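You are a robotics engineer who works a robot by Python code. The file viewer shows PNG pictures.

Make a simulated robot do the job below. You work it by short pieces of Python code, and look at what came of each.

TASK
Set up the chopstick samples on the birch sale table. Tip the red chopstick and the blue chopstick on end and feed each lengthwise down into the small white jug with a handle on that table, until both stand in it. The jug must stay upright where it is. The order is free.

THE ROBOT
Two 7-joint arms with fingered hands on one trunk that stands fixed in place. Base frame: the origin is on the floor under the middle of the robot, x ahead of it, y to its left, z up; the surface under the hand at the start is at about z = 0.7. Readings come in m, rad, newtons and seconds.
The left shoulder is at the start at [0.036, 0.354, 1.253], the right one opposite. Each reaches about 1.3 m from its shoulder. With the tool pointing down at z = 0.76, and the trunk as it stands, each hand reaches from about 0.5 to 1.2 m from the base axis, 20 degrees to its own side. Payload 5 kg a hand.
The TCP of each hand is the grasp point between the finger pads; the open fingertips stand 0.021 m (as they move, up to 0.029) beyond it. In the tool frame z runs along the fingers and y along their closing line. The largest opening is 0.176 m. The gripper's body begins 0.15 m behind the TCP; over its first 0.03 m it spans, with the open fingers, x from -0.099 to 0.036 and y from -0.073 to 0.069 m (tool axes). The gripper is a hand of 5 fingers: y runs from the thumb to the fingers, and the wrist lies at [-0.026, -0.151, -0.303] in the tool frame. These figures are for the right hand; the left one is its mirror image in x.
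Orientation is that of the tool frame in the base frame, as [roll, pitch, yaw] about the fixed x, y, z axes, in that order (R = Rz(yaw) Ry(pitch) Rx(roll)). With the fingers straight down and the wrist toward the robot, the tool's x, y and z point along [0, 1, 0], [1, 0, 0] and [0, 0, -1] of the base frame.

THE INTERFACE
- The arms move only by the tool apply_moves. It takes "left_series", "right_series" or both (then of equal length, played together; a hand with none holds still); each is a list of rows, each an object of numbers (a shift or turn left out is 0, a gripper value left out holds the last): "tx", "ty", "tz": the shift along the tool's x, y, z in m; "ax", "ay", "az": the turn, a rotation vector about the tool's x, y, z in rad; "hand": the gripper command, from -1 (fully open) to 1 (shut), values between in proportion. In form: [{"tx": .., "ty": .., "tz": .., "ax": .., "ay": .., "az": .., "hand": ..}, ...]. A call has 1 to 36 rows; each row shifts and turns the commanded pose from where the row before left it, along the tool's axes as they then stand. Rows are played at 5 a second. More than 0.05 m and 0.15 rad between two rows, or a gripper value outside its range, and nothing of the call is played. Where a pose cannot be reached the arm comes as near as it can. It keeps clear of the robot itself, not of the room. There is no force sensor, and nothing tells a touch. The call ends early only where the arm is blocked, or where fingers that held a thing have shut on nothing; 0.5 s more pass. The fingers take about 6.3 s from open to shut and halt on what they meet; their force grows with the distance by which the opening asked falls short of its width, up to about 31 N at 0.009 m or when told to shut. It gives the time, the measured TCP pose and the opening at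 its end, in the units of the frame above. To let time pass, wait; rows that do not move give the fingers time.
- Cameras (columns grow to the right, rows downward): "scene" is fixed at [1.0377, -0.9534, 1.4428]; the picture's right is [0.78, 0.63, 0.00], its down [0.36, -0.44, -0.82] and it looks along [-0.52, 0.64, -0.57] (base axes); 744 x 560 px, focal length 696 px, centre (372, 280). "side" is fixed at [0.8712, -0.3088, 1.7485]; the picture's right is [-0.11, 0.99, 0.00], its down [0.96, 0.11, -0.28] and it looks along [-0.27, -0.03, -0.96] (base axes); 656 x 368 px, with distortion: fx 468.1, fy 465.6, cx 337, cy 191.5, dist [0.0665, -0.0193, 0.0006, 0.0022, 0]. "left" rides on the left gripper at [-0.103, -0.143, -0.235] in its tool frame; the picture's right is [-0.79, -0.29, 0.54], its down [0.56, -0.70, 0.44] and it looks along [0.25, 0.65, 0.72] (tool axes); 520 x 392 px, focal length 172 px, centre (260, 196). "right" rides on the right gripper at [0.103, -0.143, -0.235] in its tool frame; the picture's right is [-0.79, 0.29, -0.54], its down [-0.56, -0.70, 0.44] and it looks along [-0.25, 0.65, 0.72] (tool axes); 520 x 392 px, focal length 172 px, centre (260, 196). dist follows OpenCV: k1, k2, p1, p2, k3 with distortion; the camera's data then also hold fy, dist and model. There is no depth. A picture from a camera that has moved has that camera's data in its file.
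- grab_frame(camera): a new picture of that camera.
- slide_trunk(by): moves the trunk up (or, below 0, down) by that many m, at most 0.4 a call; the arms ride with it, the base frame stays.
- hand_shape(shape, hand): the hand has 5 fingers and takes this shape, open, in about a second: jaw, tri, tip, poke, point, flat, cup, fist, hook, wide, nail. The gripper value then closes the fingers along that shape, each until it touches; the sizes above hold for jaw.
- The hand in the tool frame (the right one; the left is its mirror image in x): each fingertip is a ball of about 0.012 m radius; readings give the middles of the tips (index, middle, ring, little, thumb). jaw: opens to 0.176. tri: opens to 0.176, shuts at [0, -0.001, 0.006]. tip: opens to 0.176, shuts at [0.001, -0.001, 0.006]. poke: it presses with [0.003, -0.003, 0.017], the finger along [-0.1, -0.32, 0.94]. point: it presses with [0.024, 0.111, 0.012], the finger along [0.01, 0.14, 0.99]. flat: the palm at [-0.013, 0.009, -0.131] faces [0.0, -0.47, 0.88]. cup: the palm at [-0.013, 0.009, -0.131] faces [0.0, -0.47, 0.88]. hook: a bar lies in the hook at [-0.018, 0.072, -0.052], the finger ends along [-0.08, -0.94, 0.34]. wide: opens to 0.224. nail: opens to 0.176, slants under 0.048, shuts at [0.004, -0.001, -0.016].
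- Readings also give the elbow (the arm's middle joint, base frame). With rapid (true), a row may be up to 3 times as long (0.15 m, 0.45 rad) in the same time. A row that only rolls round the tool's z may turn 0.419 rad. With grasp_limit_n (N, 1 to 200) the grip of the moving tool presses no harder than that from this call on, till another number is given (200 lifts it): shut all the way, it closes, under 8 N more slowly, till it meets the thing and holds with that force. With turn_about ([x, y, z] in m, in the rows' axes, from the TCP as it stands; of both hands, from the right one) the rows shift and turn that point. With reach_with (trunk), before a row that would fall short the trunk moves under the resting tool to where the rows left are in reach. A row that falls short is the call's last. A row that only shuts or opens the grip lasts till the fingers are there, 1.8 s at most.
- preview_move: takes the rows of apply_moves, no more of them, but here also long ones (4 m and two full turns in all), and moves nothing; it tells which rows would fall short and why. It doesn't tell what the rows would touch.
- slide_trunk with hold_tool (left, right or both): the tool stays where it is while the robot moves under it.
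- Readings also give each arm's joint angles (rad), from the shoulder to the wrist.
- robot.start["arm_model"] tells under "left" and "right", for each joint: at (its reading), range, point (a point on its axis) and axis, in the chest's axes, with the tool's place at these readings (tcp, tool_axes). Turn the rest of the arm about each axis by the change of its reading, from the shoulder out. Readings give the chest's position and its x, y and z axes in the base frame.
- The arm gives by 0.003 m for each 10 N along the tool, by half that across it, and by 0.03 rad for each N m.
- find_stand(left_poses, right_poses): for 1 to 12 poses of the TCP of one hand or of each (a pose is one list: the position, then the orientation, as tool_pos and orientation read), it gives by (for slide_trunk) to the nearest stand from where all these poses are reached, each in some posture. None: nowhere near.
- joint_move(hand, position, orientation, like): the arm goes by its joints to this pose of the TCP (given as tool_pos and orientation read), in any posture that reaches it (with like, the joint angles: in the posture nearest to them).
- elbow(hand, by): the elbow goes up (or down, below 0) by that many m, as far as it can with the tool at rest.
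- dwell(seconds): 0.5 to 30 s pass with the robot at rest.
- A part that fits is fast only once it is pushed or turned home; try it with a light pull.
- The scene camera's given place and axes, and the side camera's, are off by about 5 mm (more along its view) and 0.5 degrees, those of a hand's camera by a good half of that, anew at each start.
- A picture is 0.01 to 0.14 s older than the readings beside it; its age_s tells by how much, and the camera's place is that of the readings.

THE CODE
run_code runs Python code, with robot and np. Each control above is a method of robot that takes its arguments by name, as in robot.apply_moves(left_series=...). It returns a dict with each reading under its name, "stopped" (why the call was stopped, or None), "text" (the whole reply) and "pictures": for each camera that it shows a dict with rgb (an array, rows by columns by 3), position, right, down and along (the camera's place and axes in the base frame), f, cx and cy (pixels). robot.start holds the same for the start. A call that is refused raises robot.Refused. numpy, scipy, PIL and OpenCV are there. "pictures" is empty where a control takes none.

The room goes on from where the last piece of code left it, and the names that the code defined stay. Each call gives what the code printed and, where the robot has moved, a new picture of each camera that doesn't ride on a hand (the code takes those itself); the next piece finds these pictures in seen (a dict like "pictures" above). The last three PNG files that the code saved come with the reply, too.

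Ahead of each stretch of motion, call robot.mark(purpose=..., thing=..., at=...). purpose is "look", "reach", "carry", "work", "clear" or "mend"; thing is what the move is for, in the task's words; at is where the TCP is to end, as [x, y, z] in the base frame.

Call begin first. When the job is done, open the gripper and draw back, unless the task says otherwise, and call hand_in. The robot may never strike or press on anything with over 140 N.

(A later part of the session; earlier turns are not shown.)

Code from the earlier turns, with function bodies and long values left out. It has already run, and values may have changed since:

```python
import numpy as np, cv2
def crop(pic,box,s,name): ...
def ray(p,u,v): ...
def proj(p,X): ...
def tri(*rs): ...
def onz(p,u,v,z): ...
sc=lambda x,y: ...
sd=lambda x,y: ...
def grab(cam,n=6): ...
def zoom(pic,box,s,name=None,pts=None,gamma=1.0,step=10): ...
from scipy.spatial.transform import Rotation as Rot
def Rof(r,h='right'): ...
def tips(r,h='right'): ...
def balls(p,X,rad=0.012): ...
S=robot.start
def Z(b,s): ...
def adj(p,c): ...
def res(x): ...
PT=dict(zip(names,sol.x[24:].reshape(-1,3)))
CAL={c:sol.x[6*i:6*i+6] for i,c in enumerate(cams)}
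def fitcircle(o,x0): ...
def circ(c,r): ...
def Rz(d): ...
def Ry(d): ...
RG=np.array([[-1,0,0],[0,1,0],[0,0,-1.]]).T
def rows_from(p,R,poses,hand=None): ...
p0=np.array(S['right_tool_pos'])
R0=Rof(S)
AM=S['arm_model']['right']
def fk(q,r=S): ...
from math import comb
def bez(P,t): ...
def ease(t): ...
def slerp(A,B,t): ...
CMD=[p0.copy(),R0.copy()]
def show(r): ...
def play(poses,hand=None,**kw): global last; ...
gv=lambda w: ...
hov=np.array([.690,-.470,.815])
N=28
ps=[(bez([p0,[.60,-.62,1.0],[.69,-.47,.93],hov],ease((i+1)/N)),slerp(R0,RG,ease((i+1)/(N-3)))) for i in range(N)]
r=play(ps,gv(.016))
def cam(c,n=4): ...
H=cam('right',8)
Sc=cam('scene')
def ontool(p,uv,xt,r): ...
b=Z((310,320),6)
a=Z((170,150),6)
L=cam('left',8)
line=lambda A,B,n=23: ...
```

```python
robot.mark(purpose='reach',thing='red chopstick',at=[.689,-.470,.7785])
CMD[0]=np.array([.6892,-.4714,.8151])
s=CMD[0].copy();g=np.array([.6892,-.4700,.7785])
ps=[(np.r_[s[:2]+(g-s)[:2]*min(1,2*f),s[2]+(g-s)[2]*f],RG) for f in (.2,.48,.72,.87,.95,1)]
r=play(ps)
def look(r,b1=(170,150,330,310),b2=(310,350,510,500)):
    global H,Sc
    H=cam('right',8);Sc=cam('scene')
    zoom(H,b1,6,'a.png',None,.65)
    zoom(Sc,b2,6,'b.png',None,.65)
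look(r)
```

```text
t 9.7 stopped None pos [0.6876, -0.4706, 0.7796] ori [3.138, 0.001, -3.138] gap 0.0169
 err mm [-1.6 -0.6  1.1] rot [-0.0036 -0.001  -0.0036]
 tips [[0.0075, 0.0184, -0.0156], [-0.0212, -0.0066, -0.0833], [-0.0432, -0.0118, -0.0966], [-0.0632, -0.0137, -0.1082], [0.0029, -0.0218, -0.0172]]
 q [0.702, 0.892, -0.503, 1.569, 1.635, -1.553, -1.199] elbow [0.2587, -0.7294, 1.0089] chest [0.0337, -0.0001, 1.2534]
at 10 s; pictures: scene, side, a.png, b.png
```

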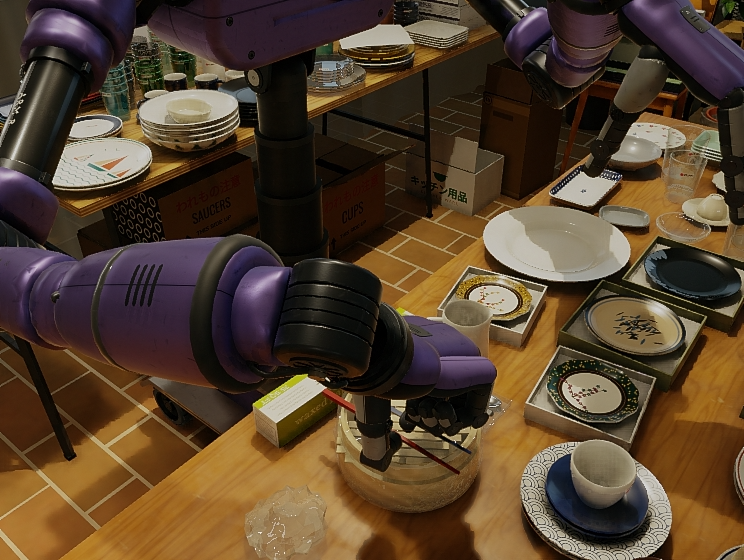

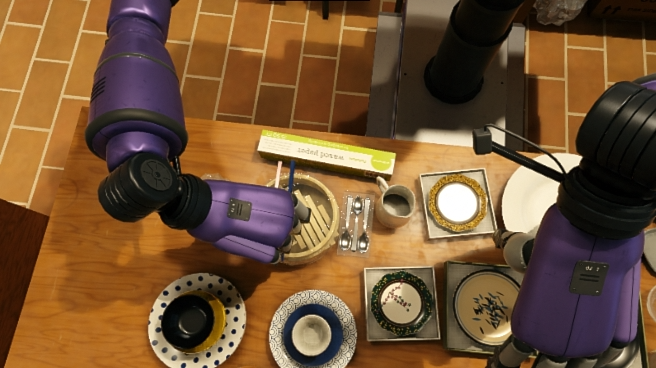

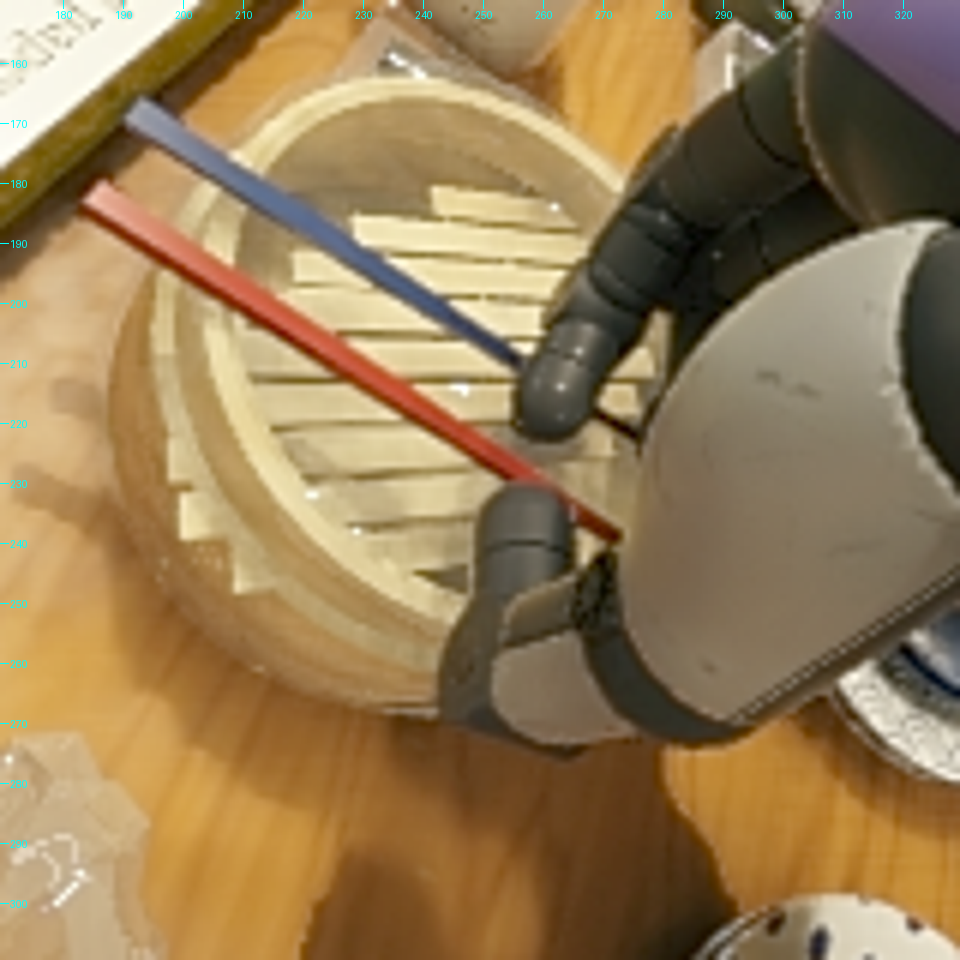

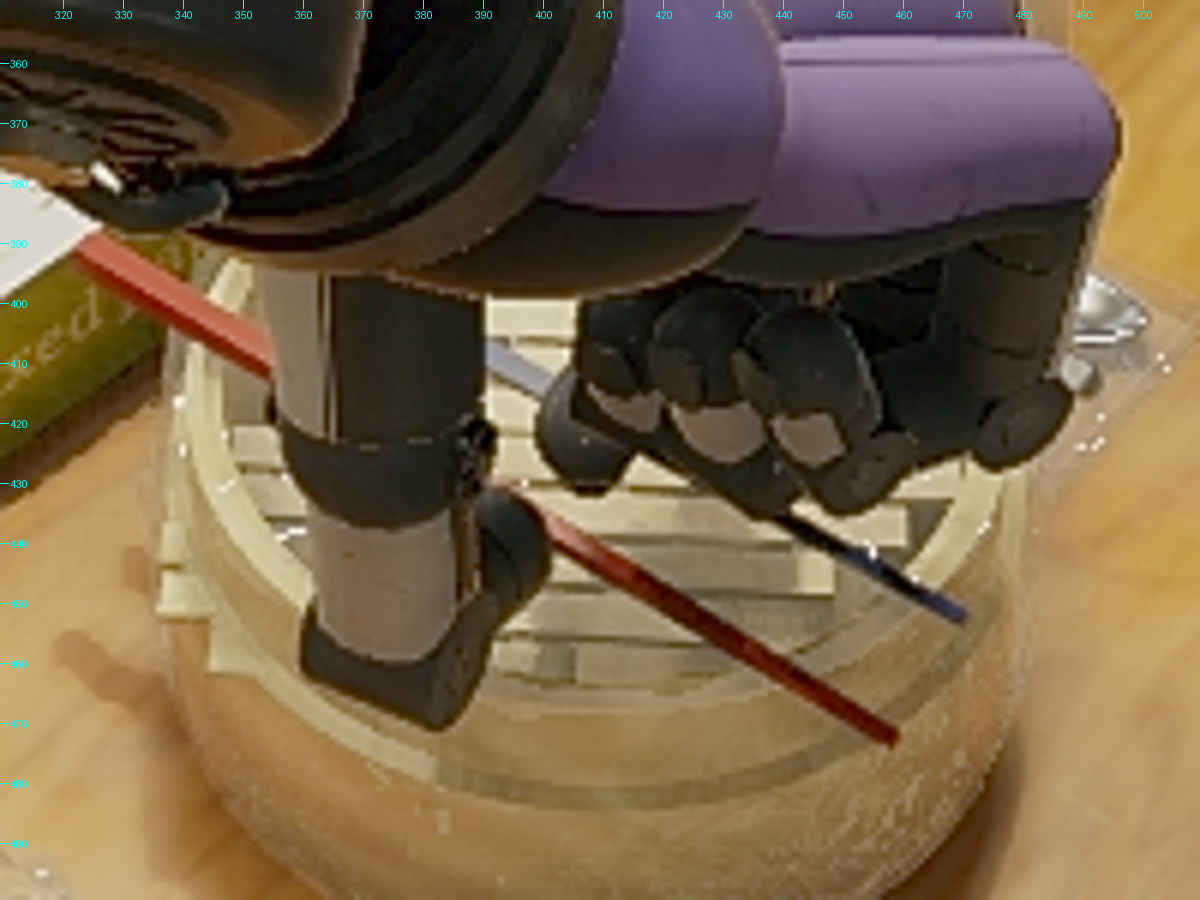

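```python
def Rx(d): return Rot.from_euler('x',d,degrees=True).as_matrix()
H0=H;Sc0=Sc
g=CMD[0]+[0,-.0003,-.0025]
robot.mark(purpose='reach',thing='red chopstick',at=g.tolist())
s=CMD[0].copy()
r=play([(s+(g-s)*.4,Rx(2.5)@RG),(g,Rx(4)@RG)])
look(r)
```

```text
t 10.6 stopped None pos [0.687, -0.4704, 0.7789] ori [3.074, -0.003, -3.14] gap 0.0156
 err mm [-2.2 -0.1  2.9] rot [ 0.0022  0.0031 -0.0014]
 tips [[0.0081, 0.0202, -0.0144], [-0.0226, -0.0083, -0.0832], [-0.0432, -0.0118, -0.0966], [-0.0632, -0.0137, -0.1082], [0.0029, -0.0218, -0.0172]]
 q [0.684, 0.888, -0.475, 1.531, 1.689, -1.553, -1.244] elbow [0.2553, -0.7311, 1.0047] chest [0.0335, -0.0001, 1.2534]
at 11 s; pictures: scene, side, a.png, b.png
```

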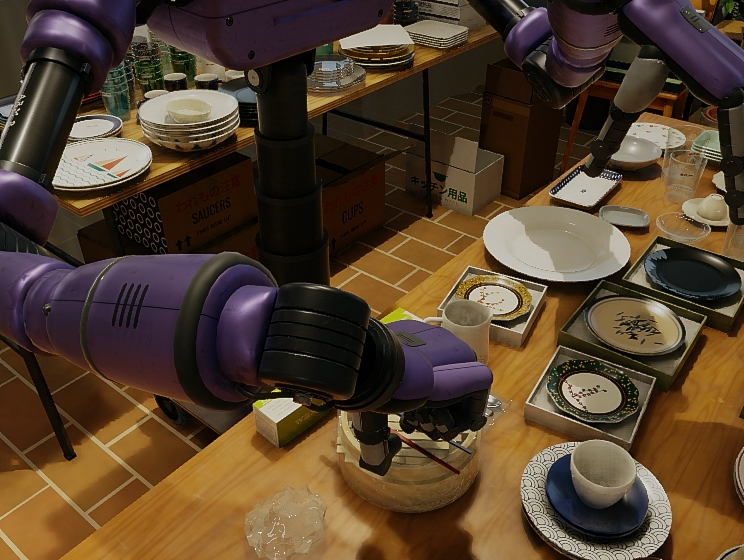

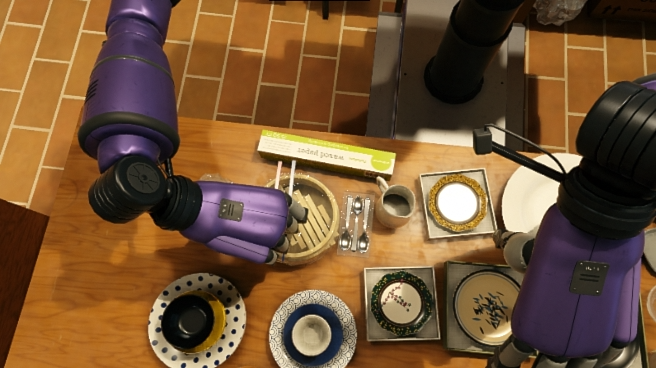

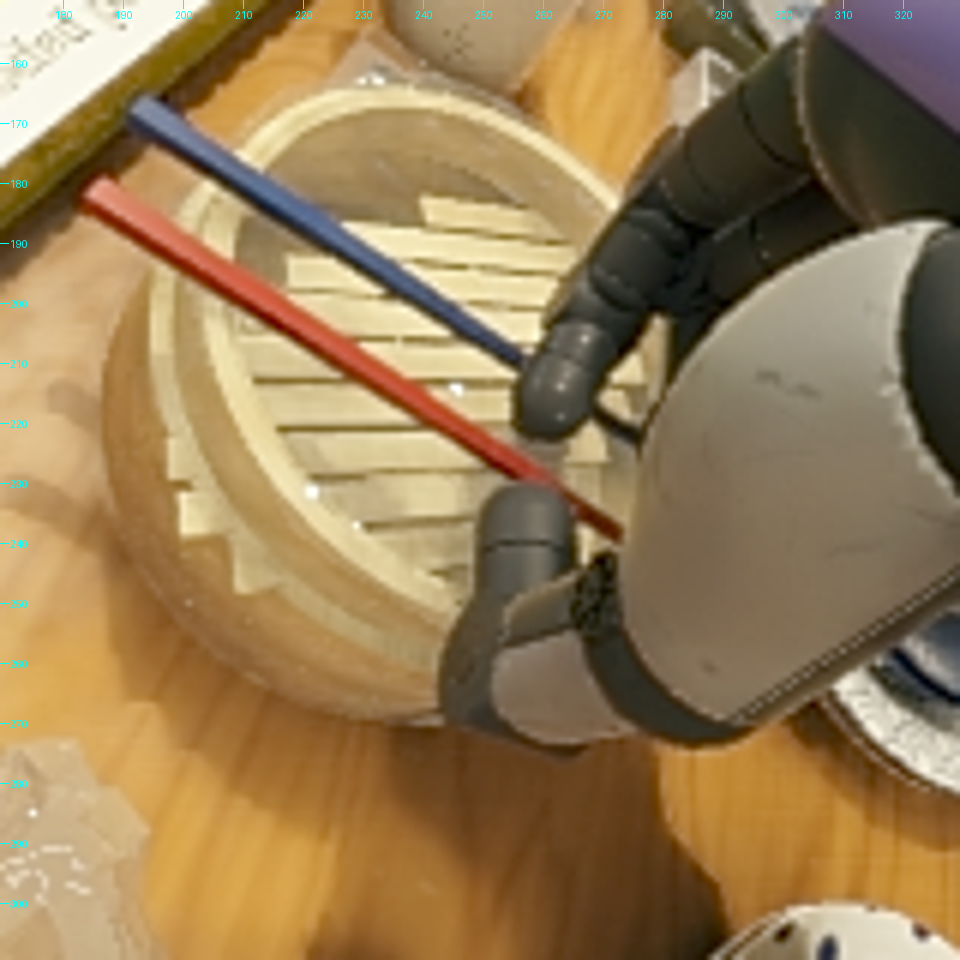

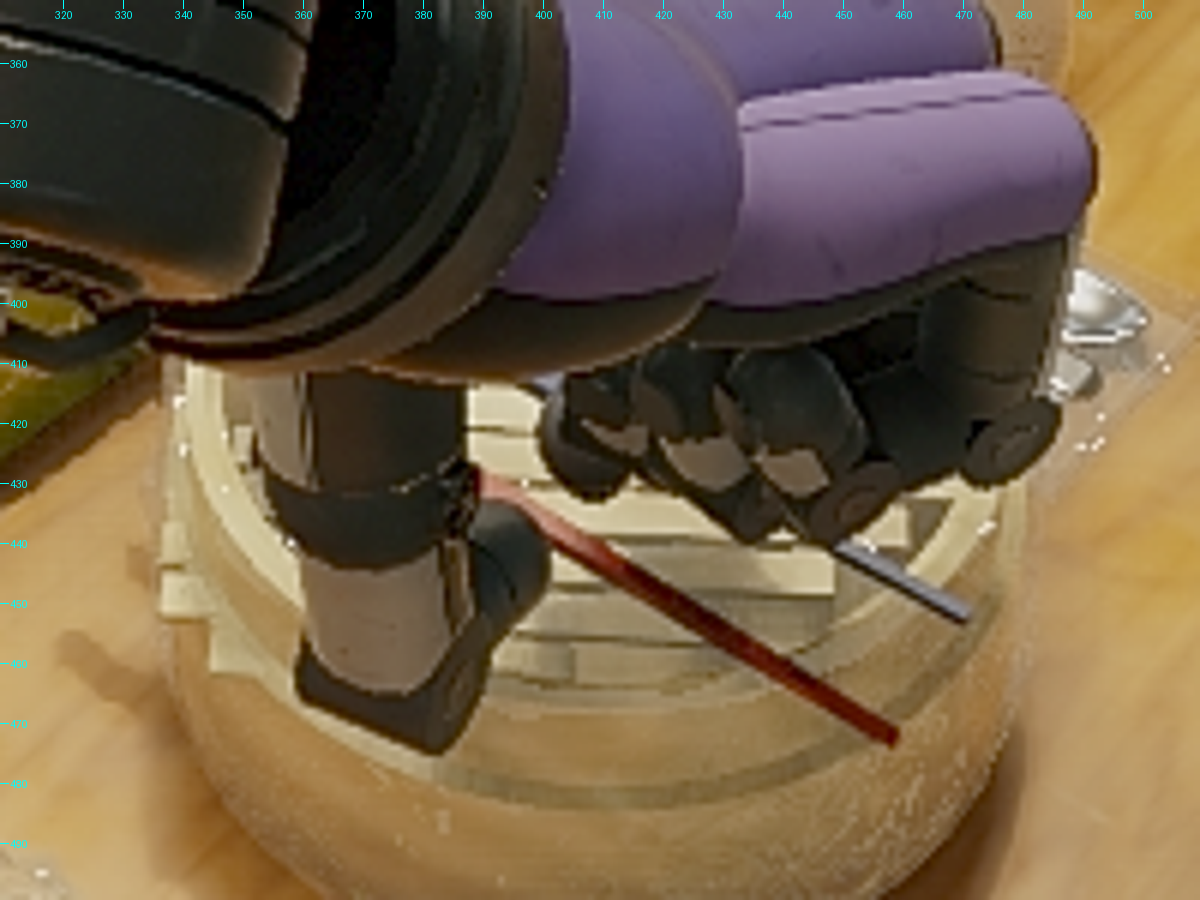

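```python
robot.mark(purpose='reach',thing='red chopstick',at=CMD[0].tolist())
r=play([(CMD[0],CMD[1])]*2,1.0,grasp_limit_n=5)
look(r)
```

```text
t 12.5 stopped None pos [0.6866, -0.471, 0.7783] ori [3.075, -0.003, -3.139] gap 0.0013
 err mm [-2.6 -0.7  2.3] rot [ 0.0032  0.0032 -0.0024]
 tips [[0.0062, 0.0115, -0.0161], [-0.0153, -0.0071, -0.0958], [-0.0439, -0.0127, -0.1073], [-0.064, -0.0127, -0.1188], [0.0016, -0.0137, -0.0181]]
 q [0.682, 0.888, -0.476, 1.534, 1.686, -1.552, -1.241] elbow [0.2553, -0.7311, 1.0047] chest [0.0336, 0.0, 1.2534]
at 13 s; pictures: scene, side, a.png, b.png
```

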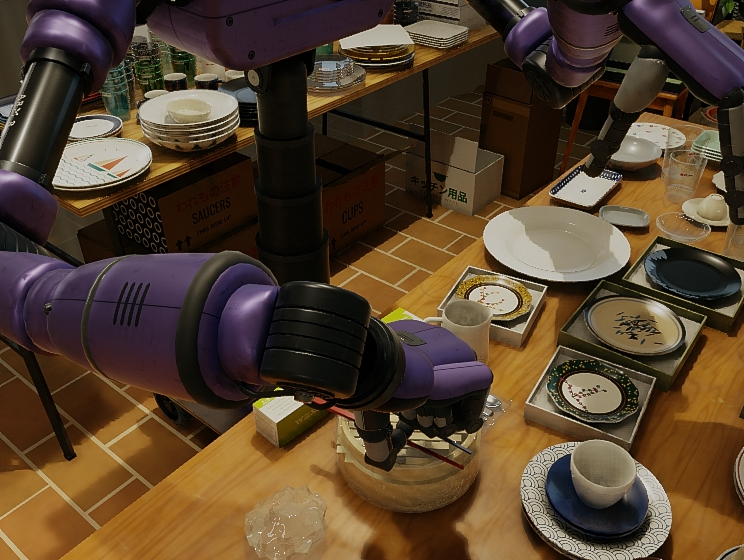

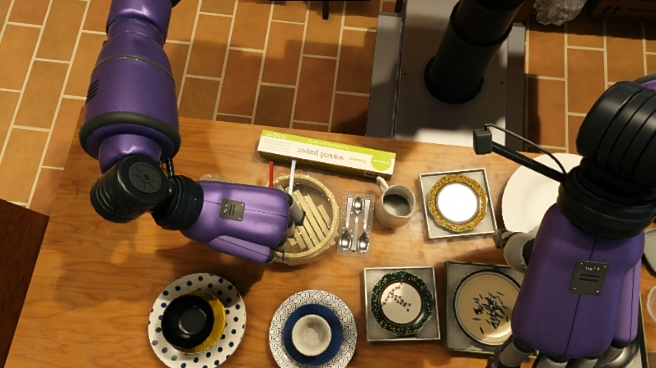

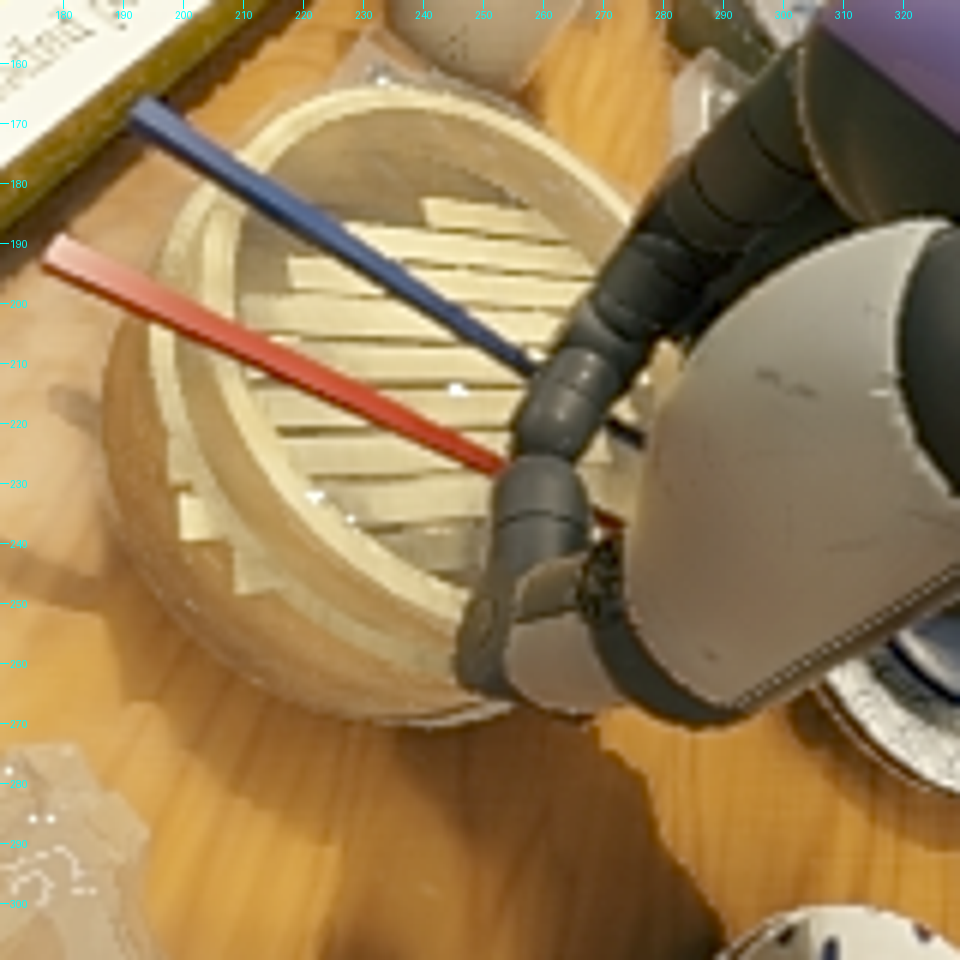

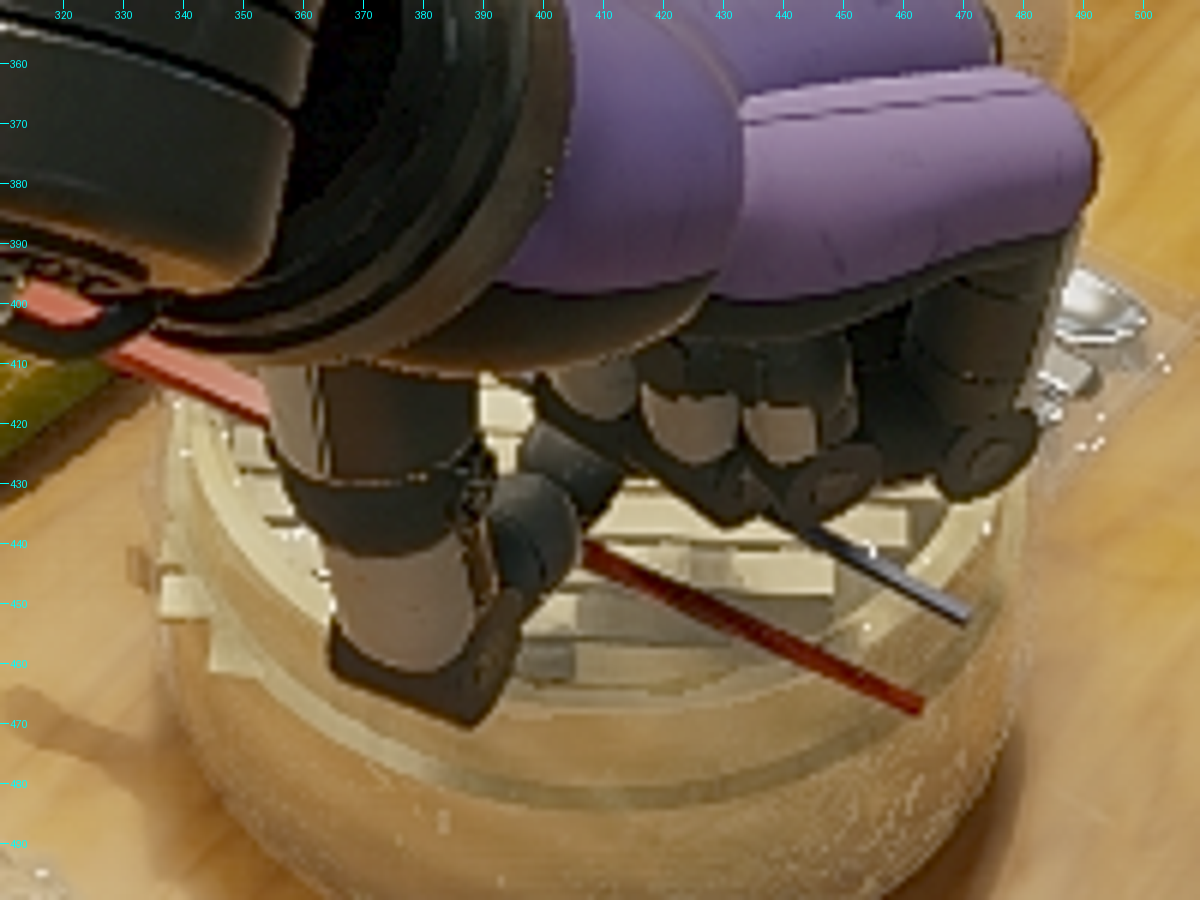

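```python
s=CMD[0].copy()
robot.mark(purpose='carry',thing='red chopstick',at=(s+[0,0,.028]).tolist())
r=play([(s+[0,0,z],CMD[1]) for z in (.005,.012,.020,.028)])
look(r,b2=(290,330,490,500))
Sd=cam('side');zoom(Sd,(230,130,350,290),6,'c.png')
```

```text
t 13.8 stopped None pos [0.6873, -0.4708, 0.8012] ori [3.077, -0.003, -3.139] gap 0.0
 err mm [-1.9 -0.5 -2.8] rot [ 0.0052  0.0032 -0.0024]
 tips [[0.0062, 0.011, -0.0149], [-0.0149, -0.0051, -0.1001], [-0.0443, -0.0094, -0.1122], [-0.0639, -0.0108, -0.1211], [0.0031, -0.0138, -0.0173]]
 q [0.703, 0.899, -0.466, 1.555, 1.696, -1.574, -1.211] elbow [0.2567, -0.7321, 1.0136] chest [0.0341, -0.0003, 1.2533]
at 14 s; pictures: scene, side, a.png, b.png, c.png
```

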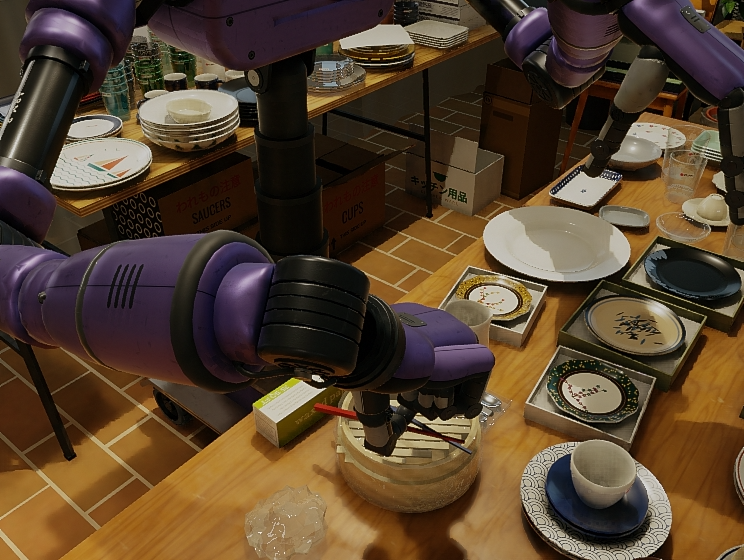

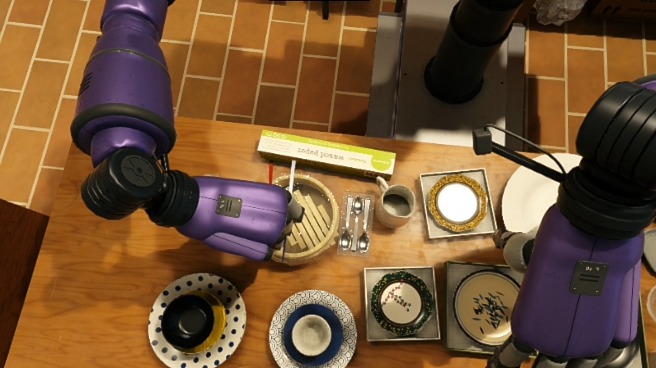

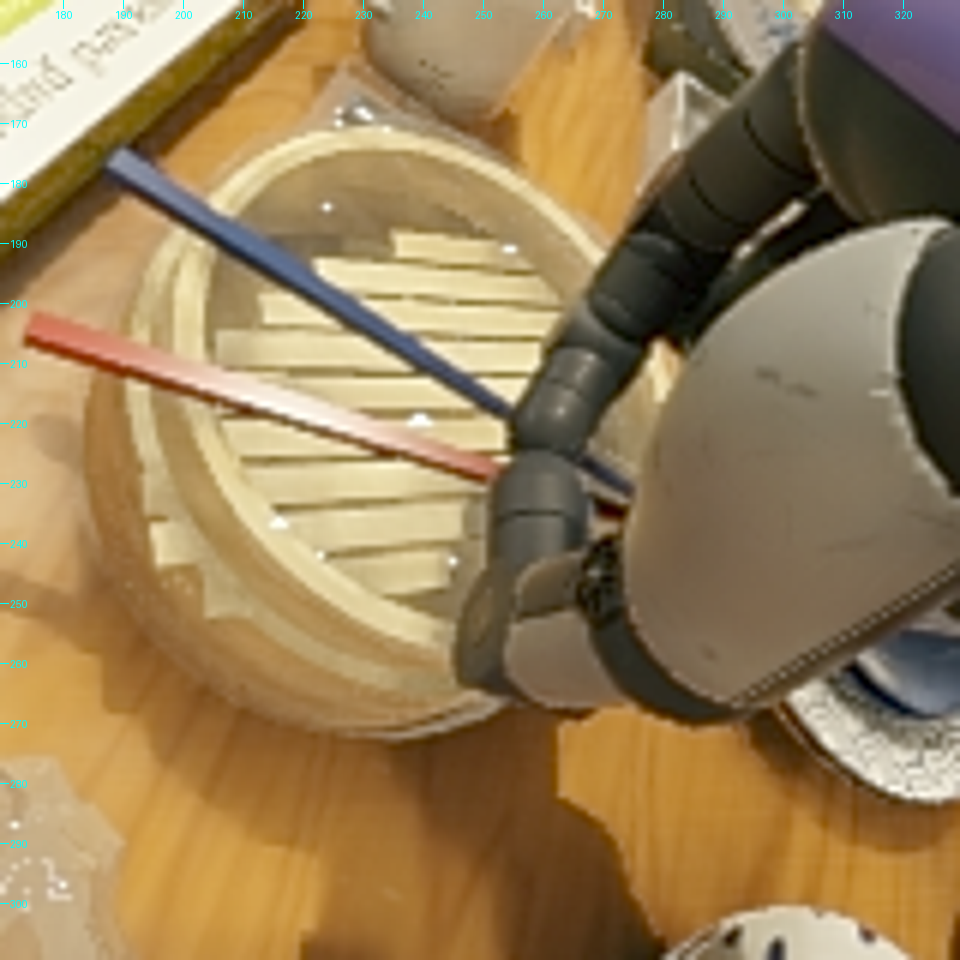

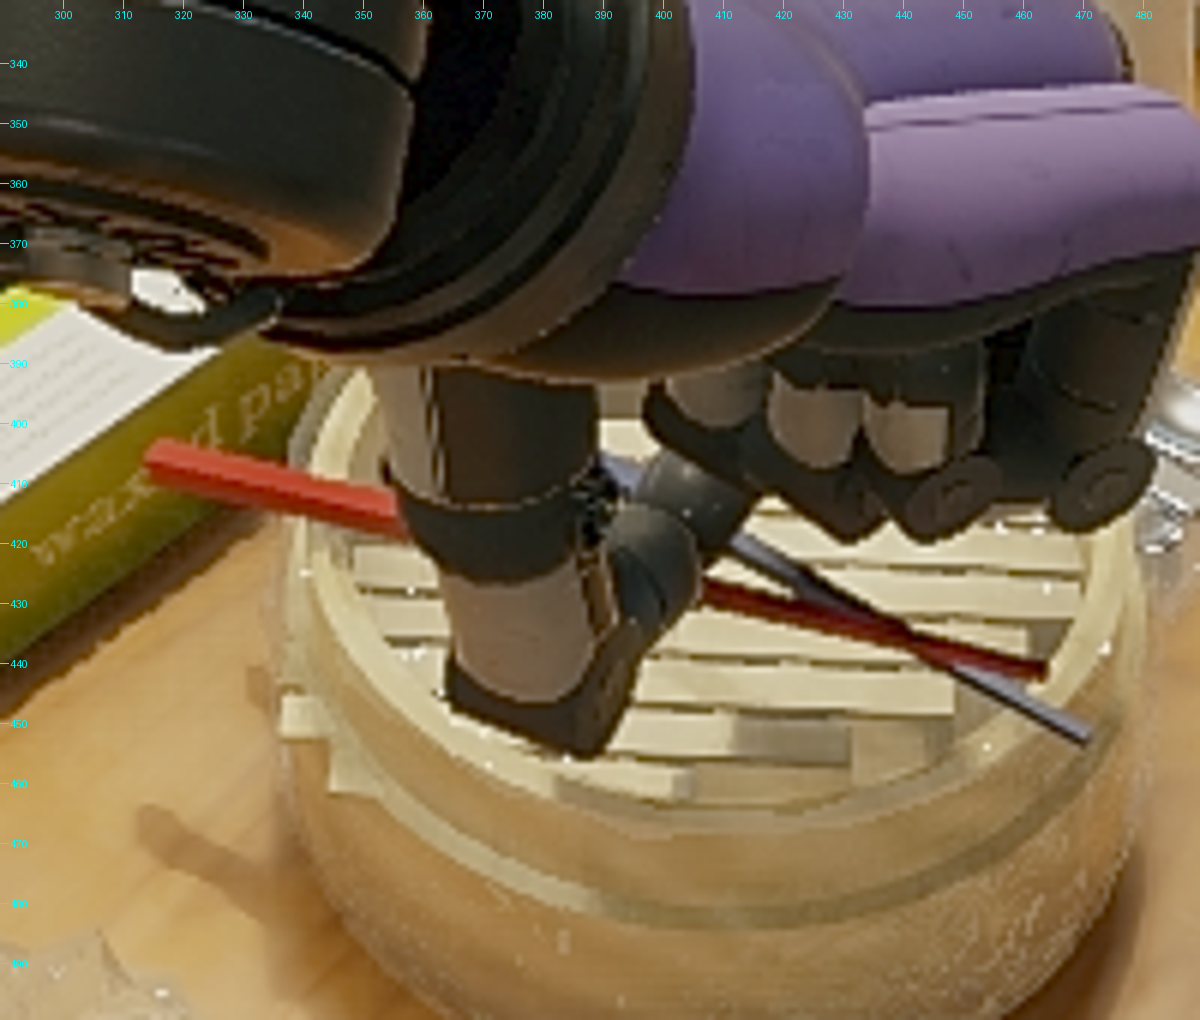

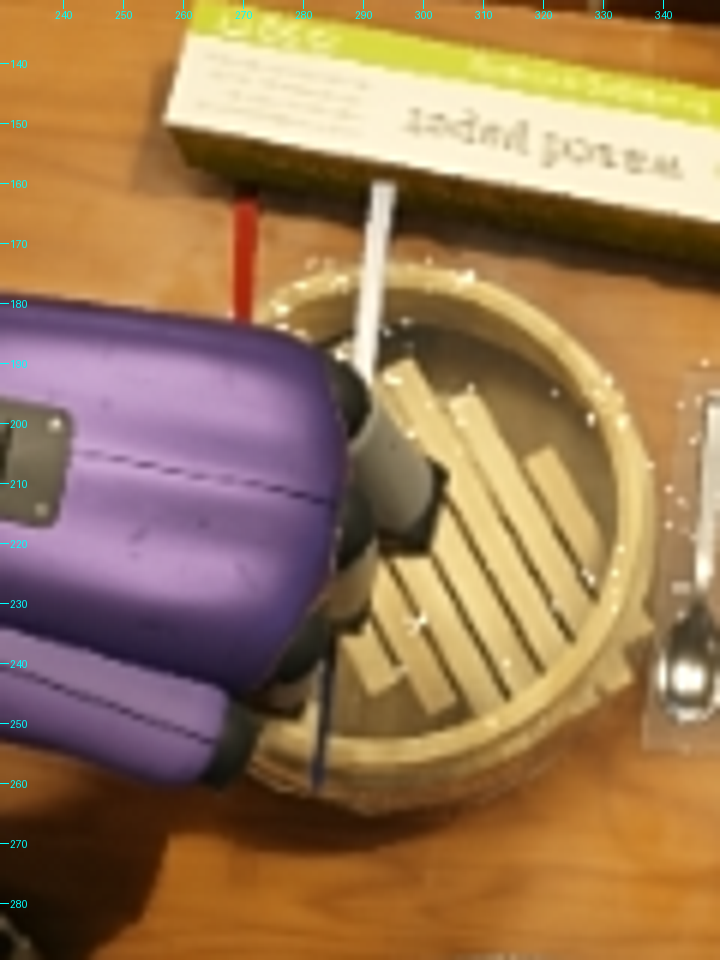

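```python
b=Z((290,330),6);d_=Z((230,130),6)
K,e=tri(ray(Sc,*b(148,459)),ray(Sd,*d_(247,197)),ray(H,*a(28,328)));print(K,e)
o,d=ray(Sc,*b(1047,672))
def onsphere(o,d,K,Lh=.219):
    w=o-K;B=w@d;D=B*B-(w@w-Lh*Lh);return [o+d*(-B+s*np.sqrt(max(D,0))) for s in (-1,1)]
def totool(X,r): return (np.array(X)-r['right_tool_pos'])@Rof(r)
for T in onsphere(o,d,K):
    print('T',T,totool(K,r),totool(T,r))
    k,t=totool(K,r),totool(T,r);f=(k[0]-.0045)/(k[0]-t[0]);print(' at pinch',k+(t-k)*f,f*.219)
    for f in np.linspace(.1,.4,7):
        X=K+(T-K)*f;print('  ',X,np.linalg.norm(X[:2]-[.6634,-.4251]))
L=cam('left',10)
zoom(L,(460,140,520,230),12,'a.png',proj(L,np.array(onsphere(o,d,K))),.7)
Sc=cam('scene',10);zoom(Sc,(375,395,435,455),16,'b.png',None,.45)
zoom(Sc,(305,385,365,430),16,'c.png',None,.8)
```

```text
[ 0.5543 -0.492   0.7801] [0.0017, 0.0023, 0.0025]
T [ 0.7658 -0.4592  0.8265] [ 0.133  -0.0222  0.0201] [-0.0785  0.013  -0.0247]
 at pinch [ 0.0045 -0.0008 -0.0071] 0.13305447357934533
   [ 0.5755 -0.4887  0.7847] 0.10851963094650577
   [ 0.5861 -0.4871  0.787 ] 0.09911201116246261
   [ 0.5966 -0.4854  0.7894] 0.08999386614730188
   [ 0.6072 -0.4838  0.7917] 0.08126269662752338
   [ 0.6178 -0.4822  0.794 ] 0.07305737822960379
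   [ 0.6284 -0.4805  0.7963] 0.06557560442693547
   [ 0.6389 -0.4789  0.7986] 0.059092842288220544
T [ 0.7118 -0.3602  0.7038] [ 0.133  -0.0222  0.0201] [-0.025   0.104   0.1042]
 at pinch [0.0045 0.0804 0.0885] 0.17806882895825205
   [ 0.5701 -0.4788  0.7724] 0.10767867625692018
   [ 0.5779 -0.4722  0.7686] 0.09758620986977361
   [ 0.5858 -0.4656  0.7648] 0.08753396772108839
   [ 0.5937 -0.459   0.761 ] 0.07753759581770465
   [ 0.6016 -0.4524  0.7572] 0.06762187617426106
   [ 0.6094 -0.4459  0.7534] 0.057828311590505756
   [ 0.6173 -0.4393  0.7496] 0.048231371714210144
at 14 s; pictures: a.png, b.png, c.png
```

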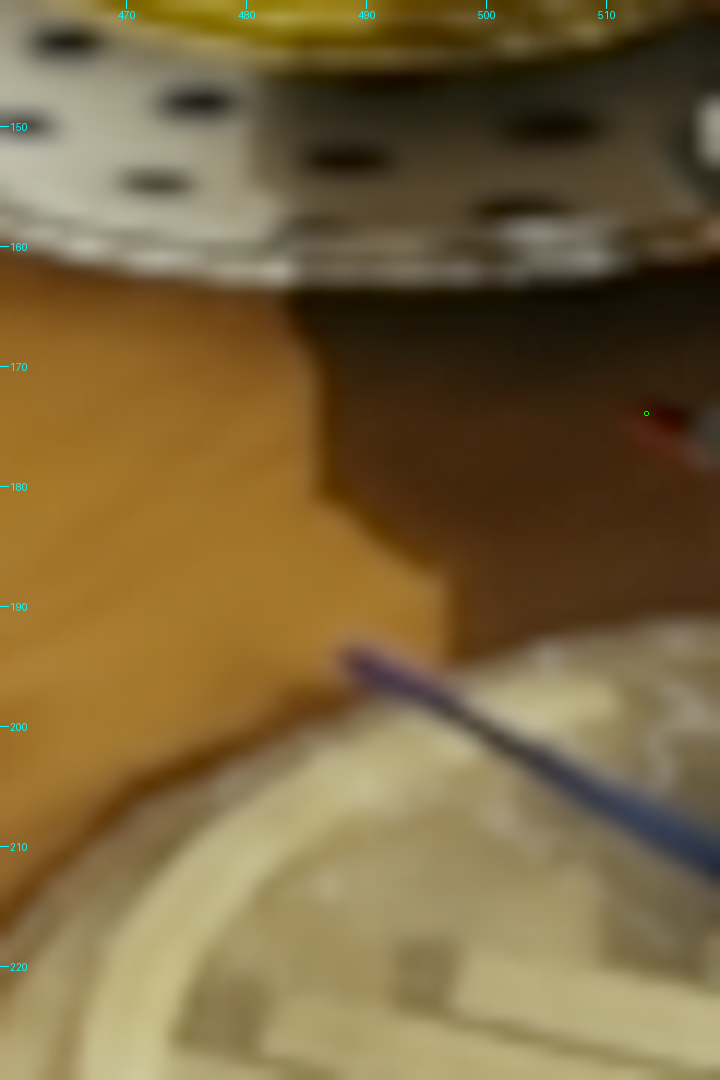

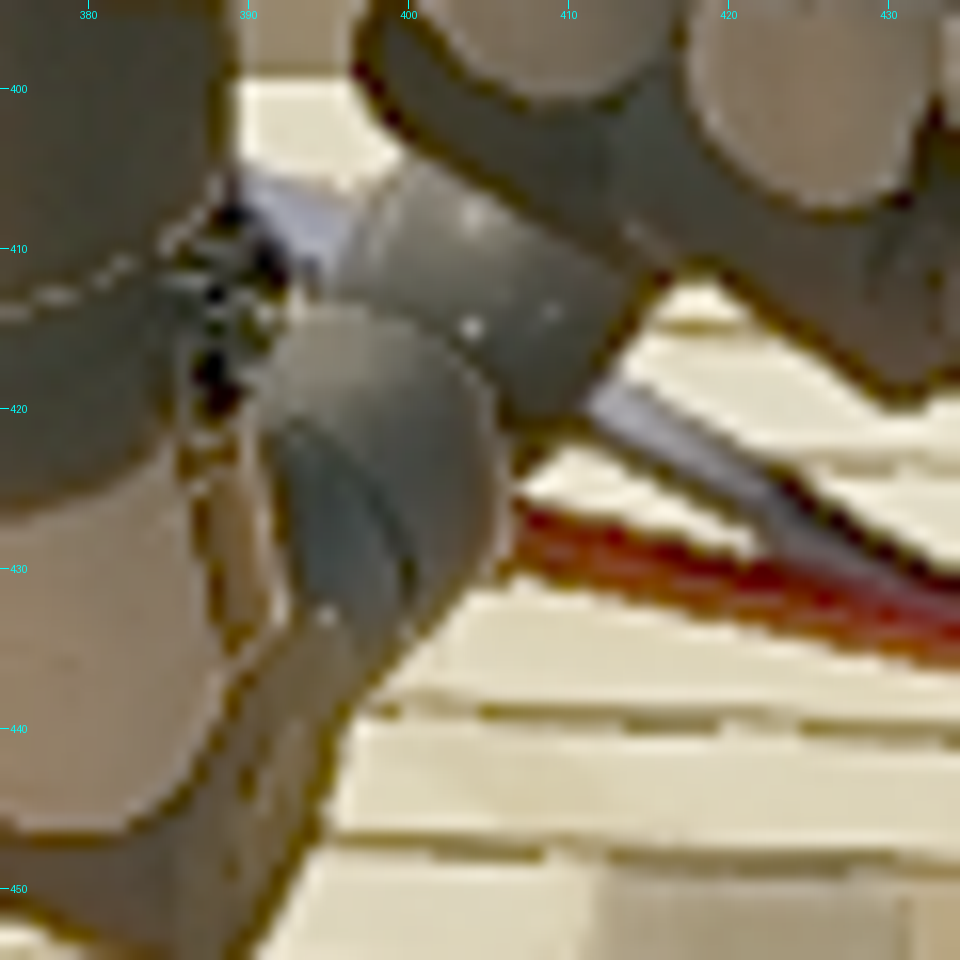

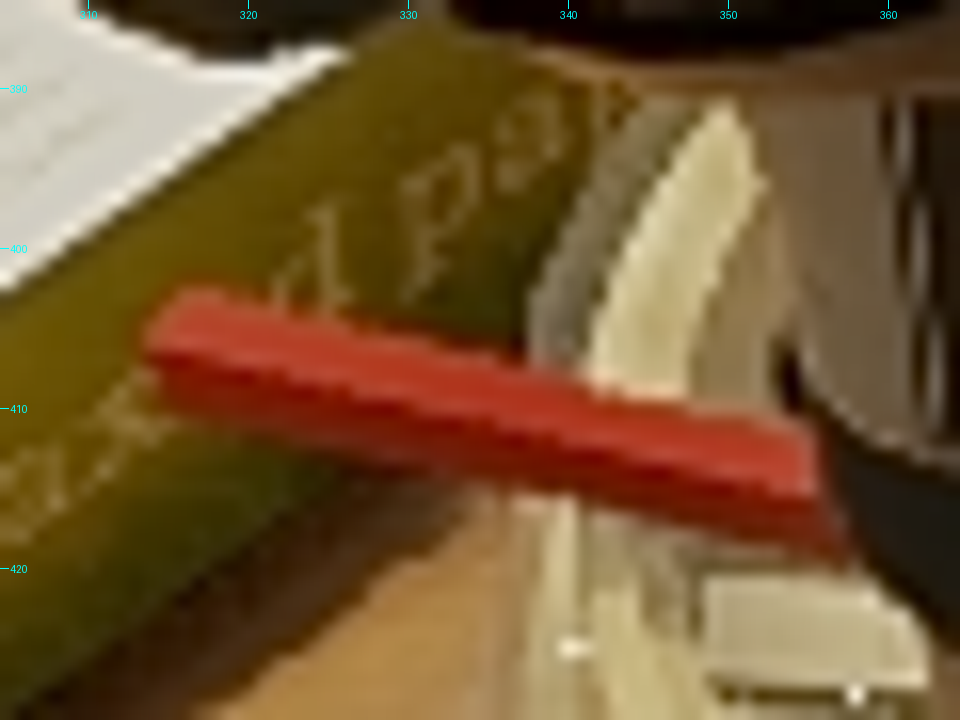

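```python
s=CMD[0].copy()
robot.mark(purpose='carry',thing='red chopstick',at=(s+[0,0,.016]).tolist())
r=play([(s+[0,0,z],CMD[1]) for z in (0,.008,.016)],1.0,grasp_limit_n=14)
look(r,b2=(290,330,490,500))
Sd=cam('side');zoom(Sd,(230,130,350,290),6,'c.png')
```

```text
t 14.9 stopped None pos [0.6881, -0.4695, 0.8189] ori [3.077, -0.001, -3.139] gap 0.0
 err mm [-1.1  0.8 -1.1] rot [ 0.0052  0.0012 -0.0025]
 tips [[0.0062, 0.011, -0.0149], [-0.0148, -0.0039, -0.102], [-0.0436, -0.0076, -0.1143], [-0.0646, -0.0097, -0.1229], [0.0018, -0.0125, -0.0167]]
 q [0.719, 0.902, -0.461, 1.567, 1.705, -1.588, -1.189] elbow [0.2585, -0.7353, 1.018] chest [0.0341, -0.0003, 1.2533]
at 15 s; pictures: scene, side, a.png, b.png, c.png
```

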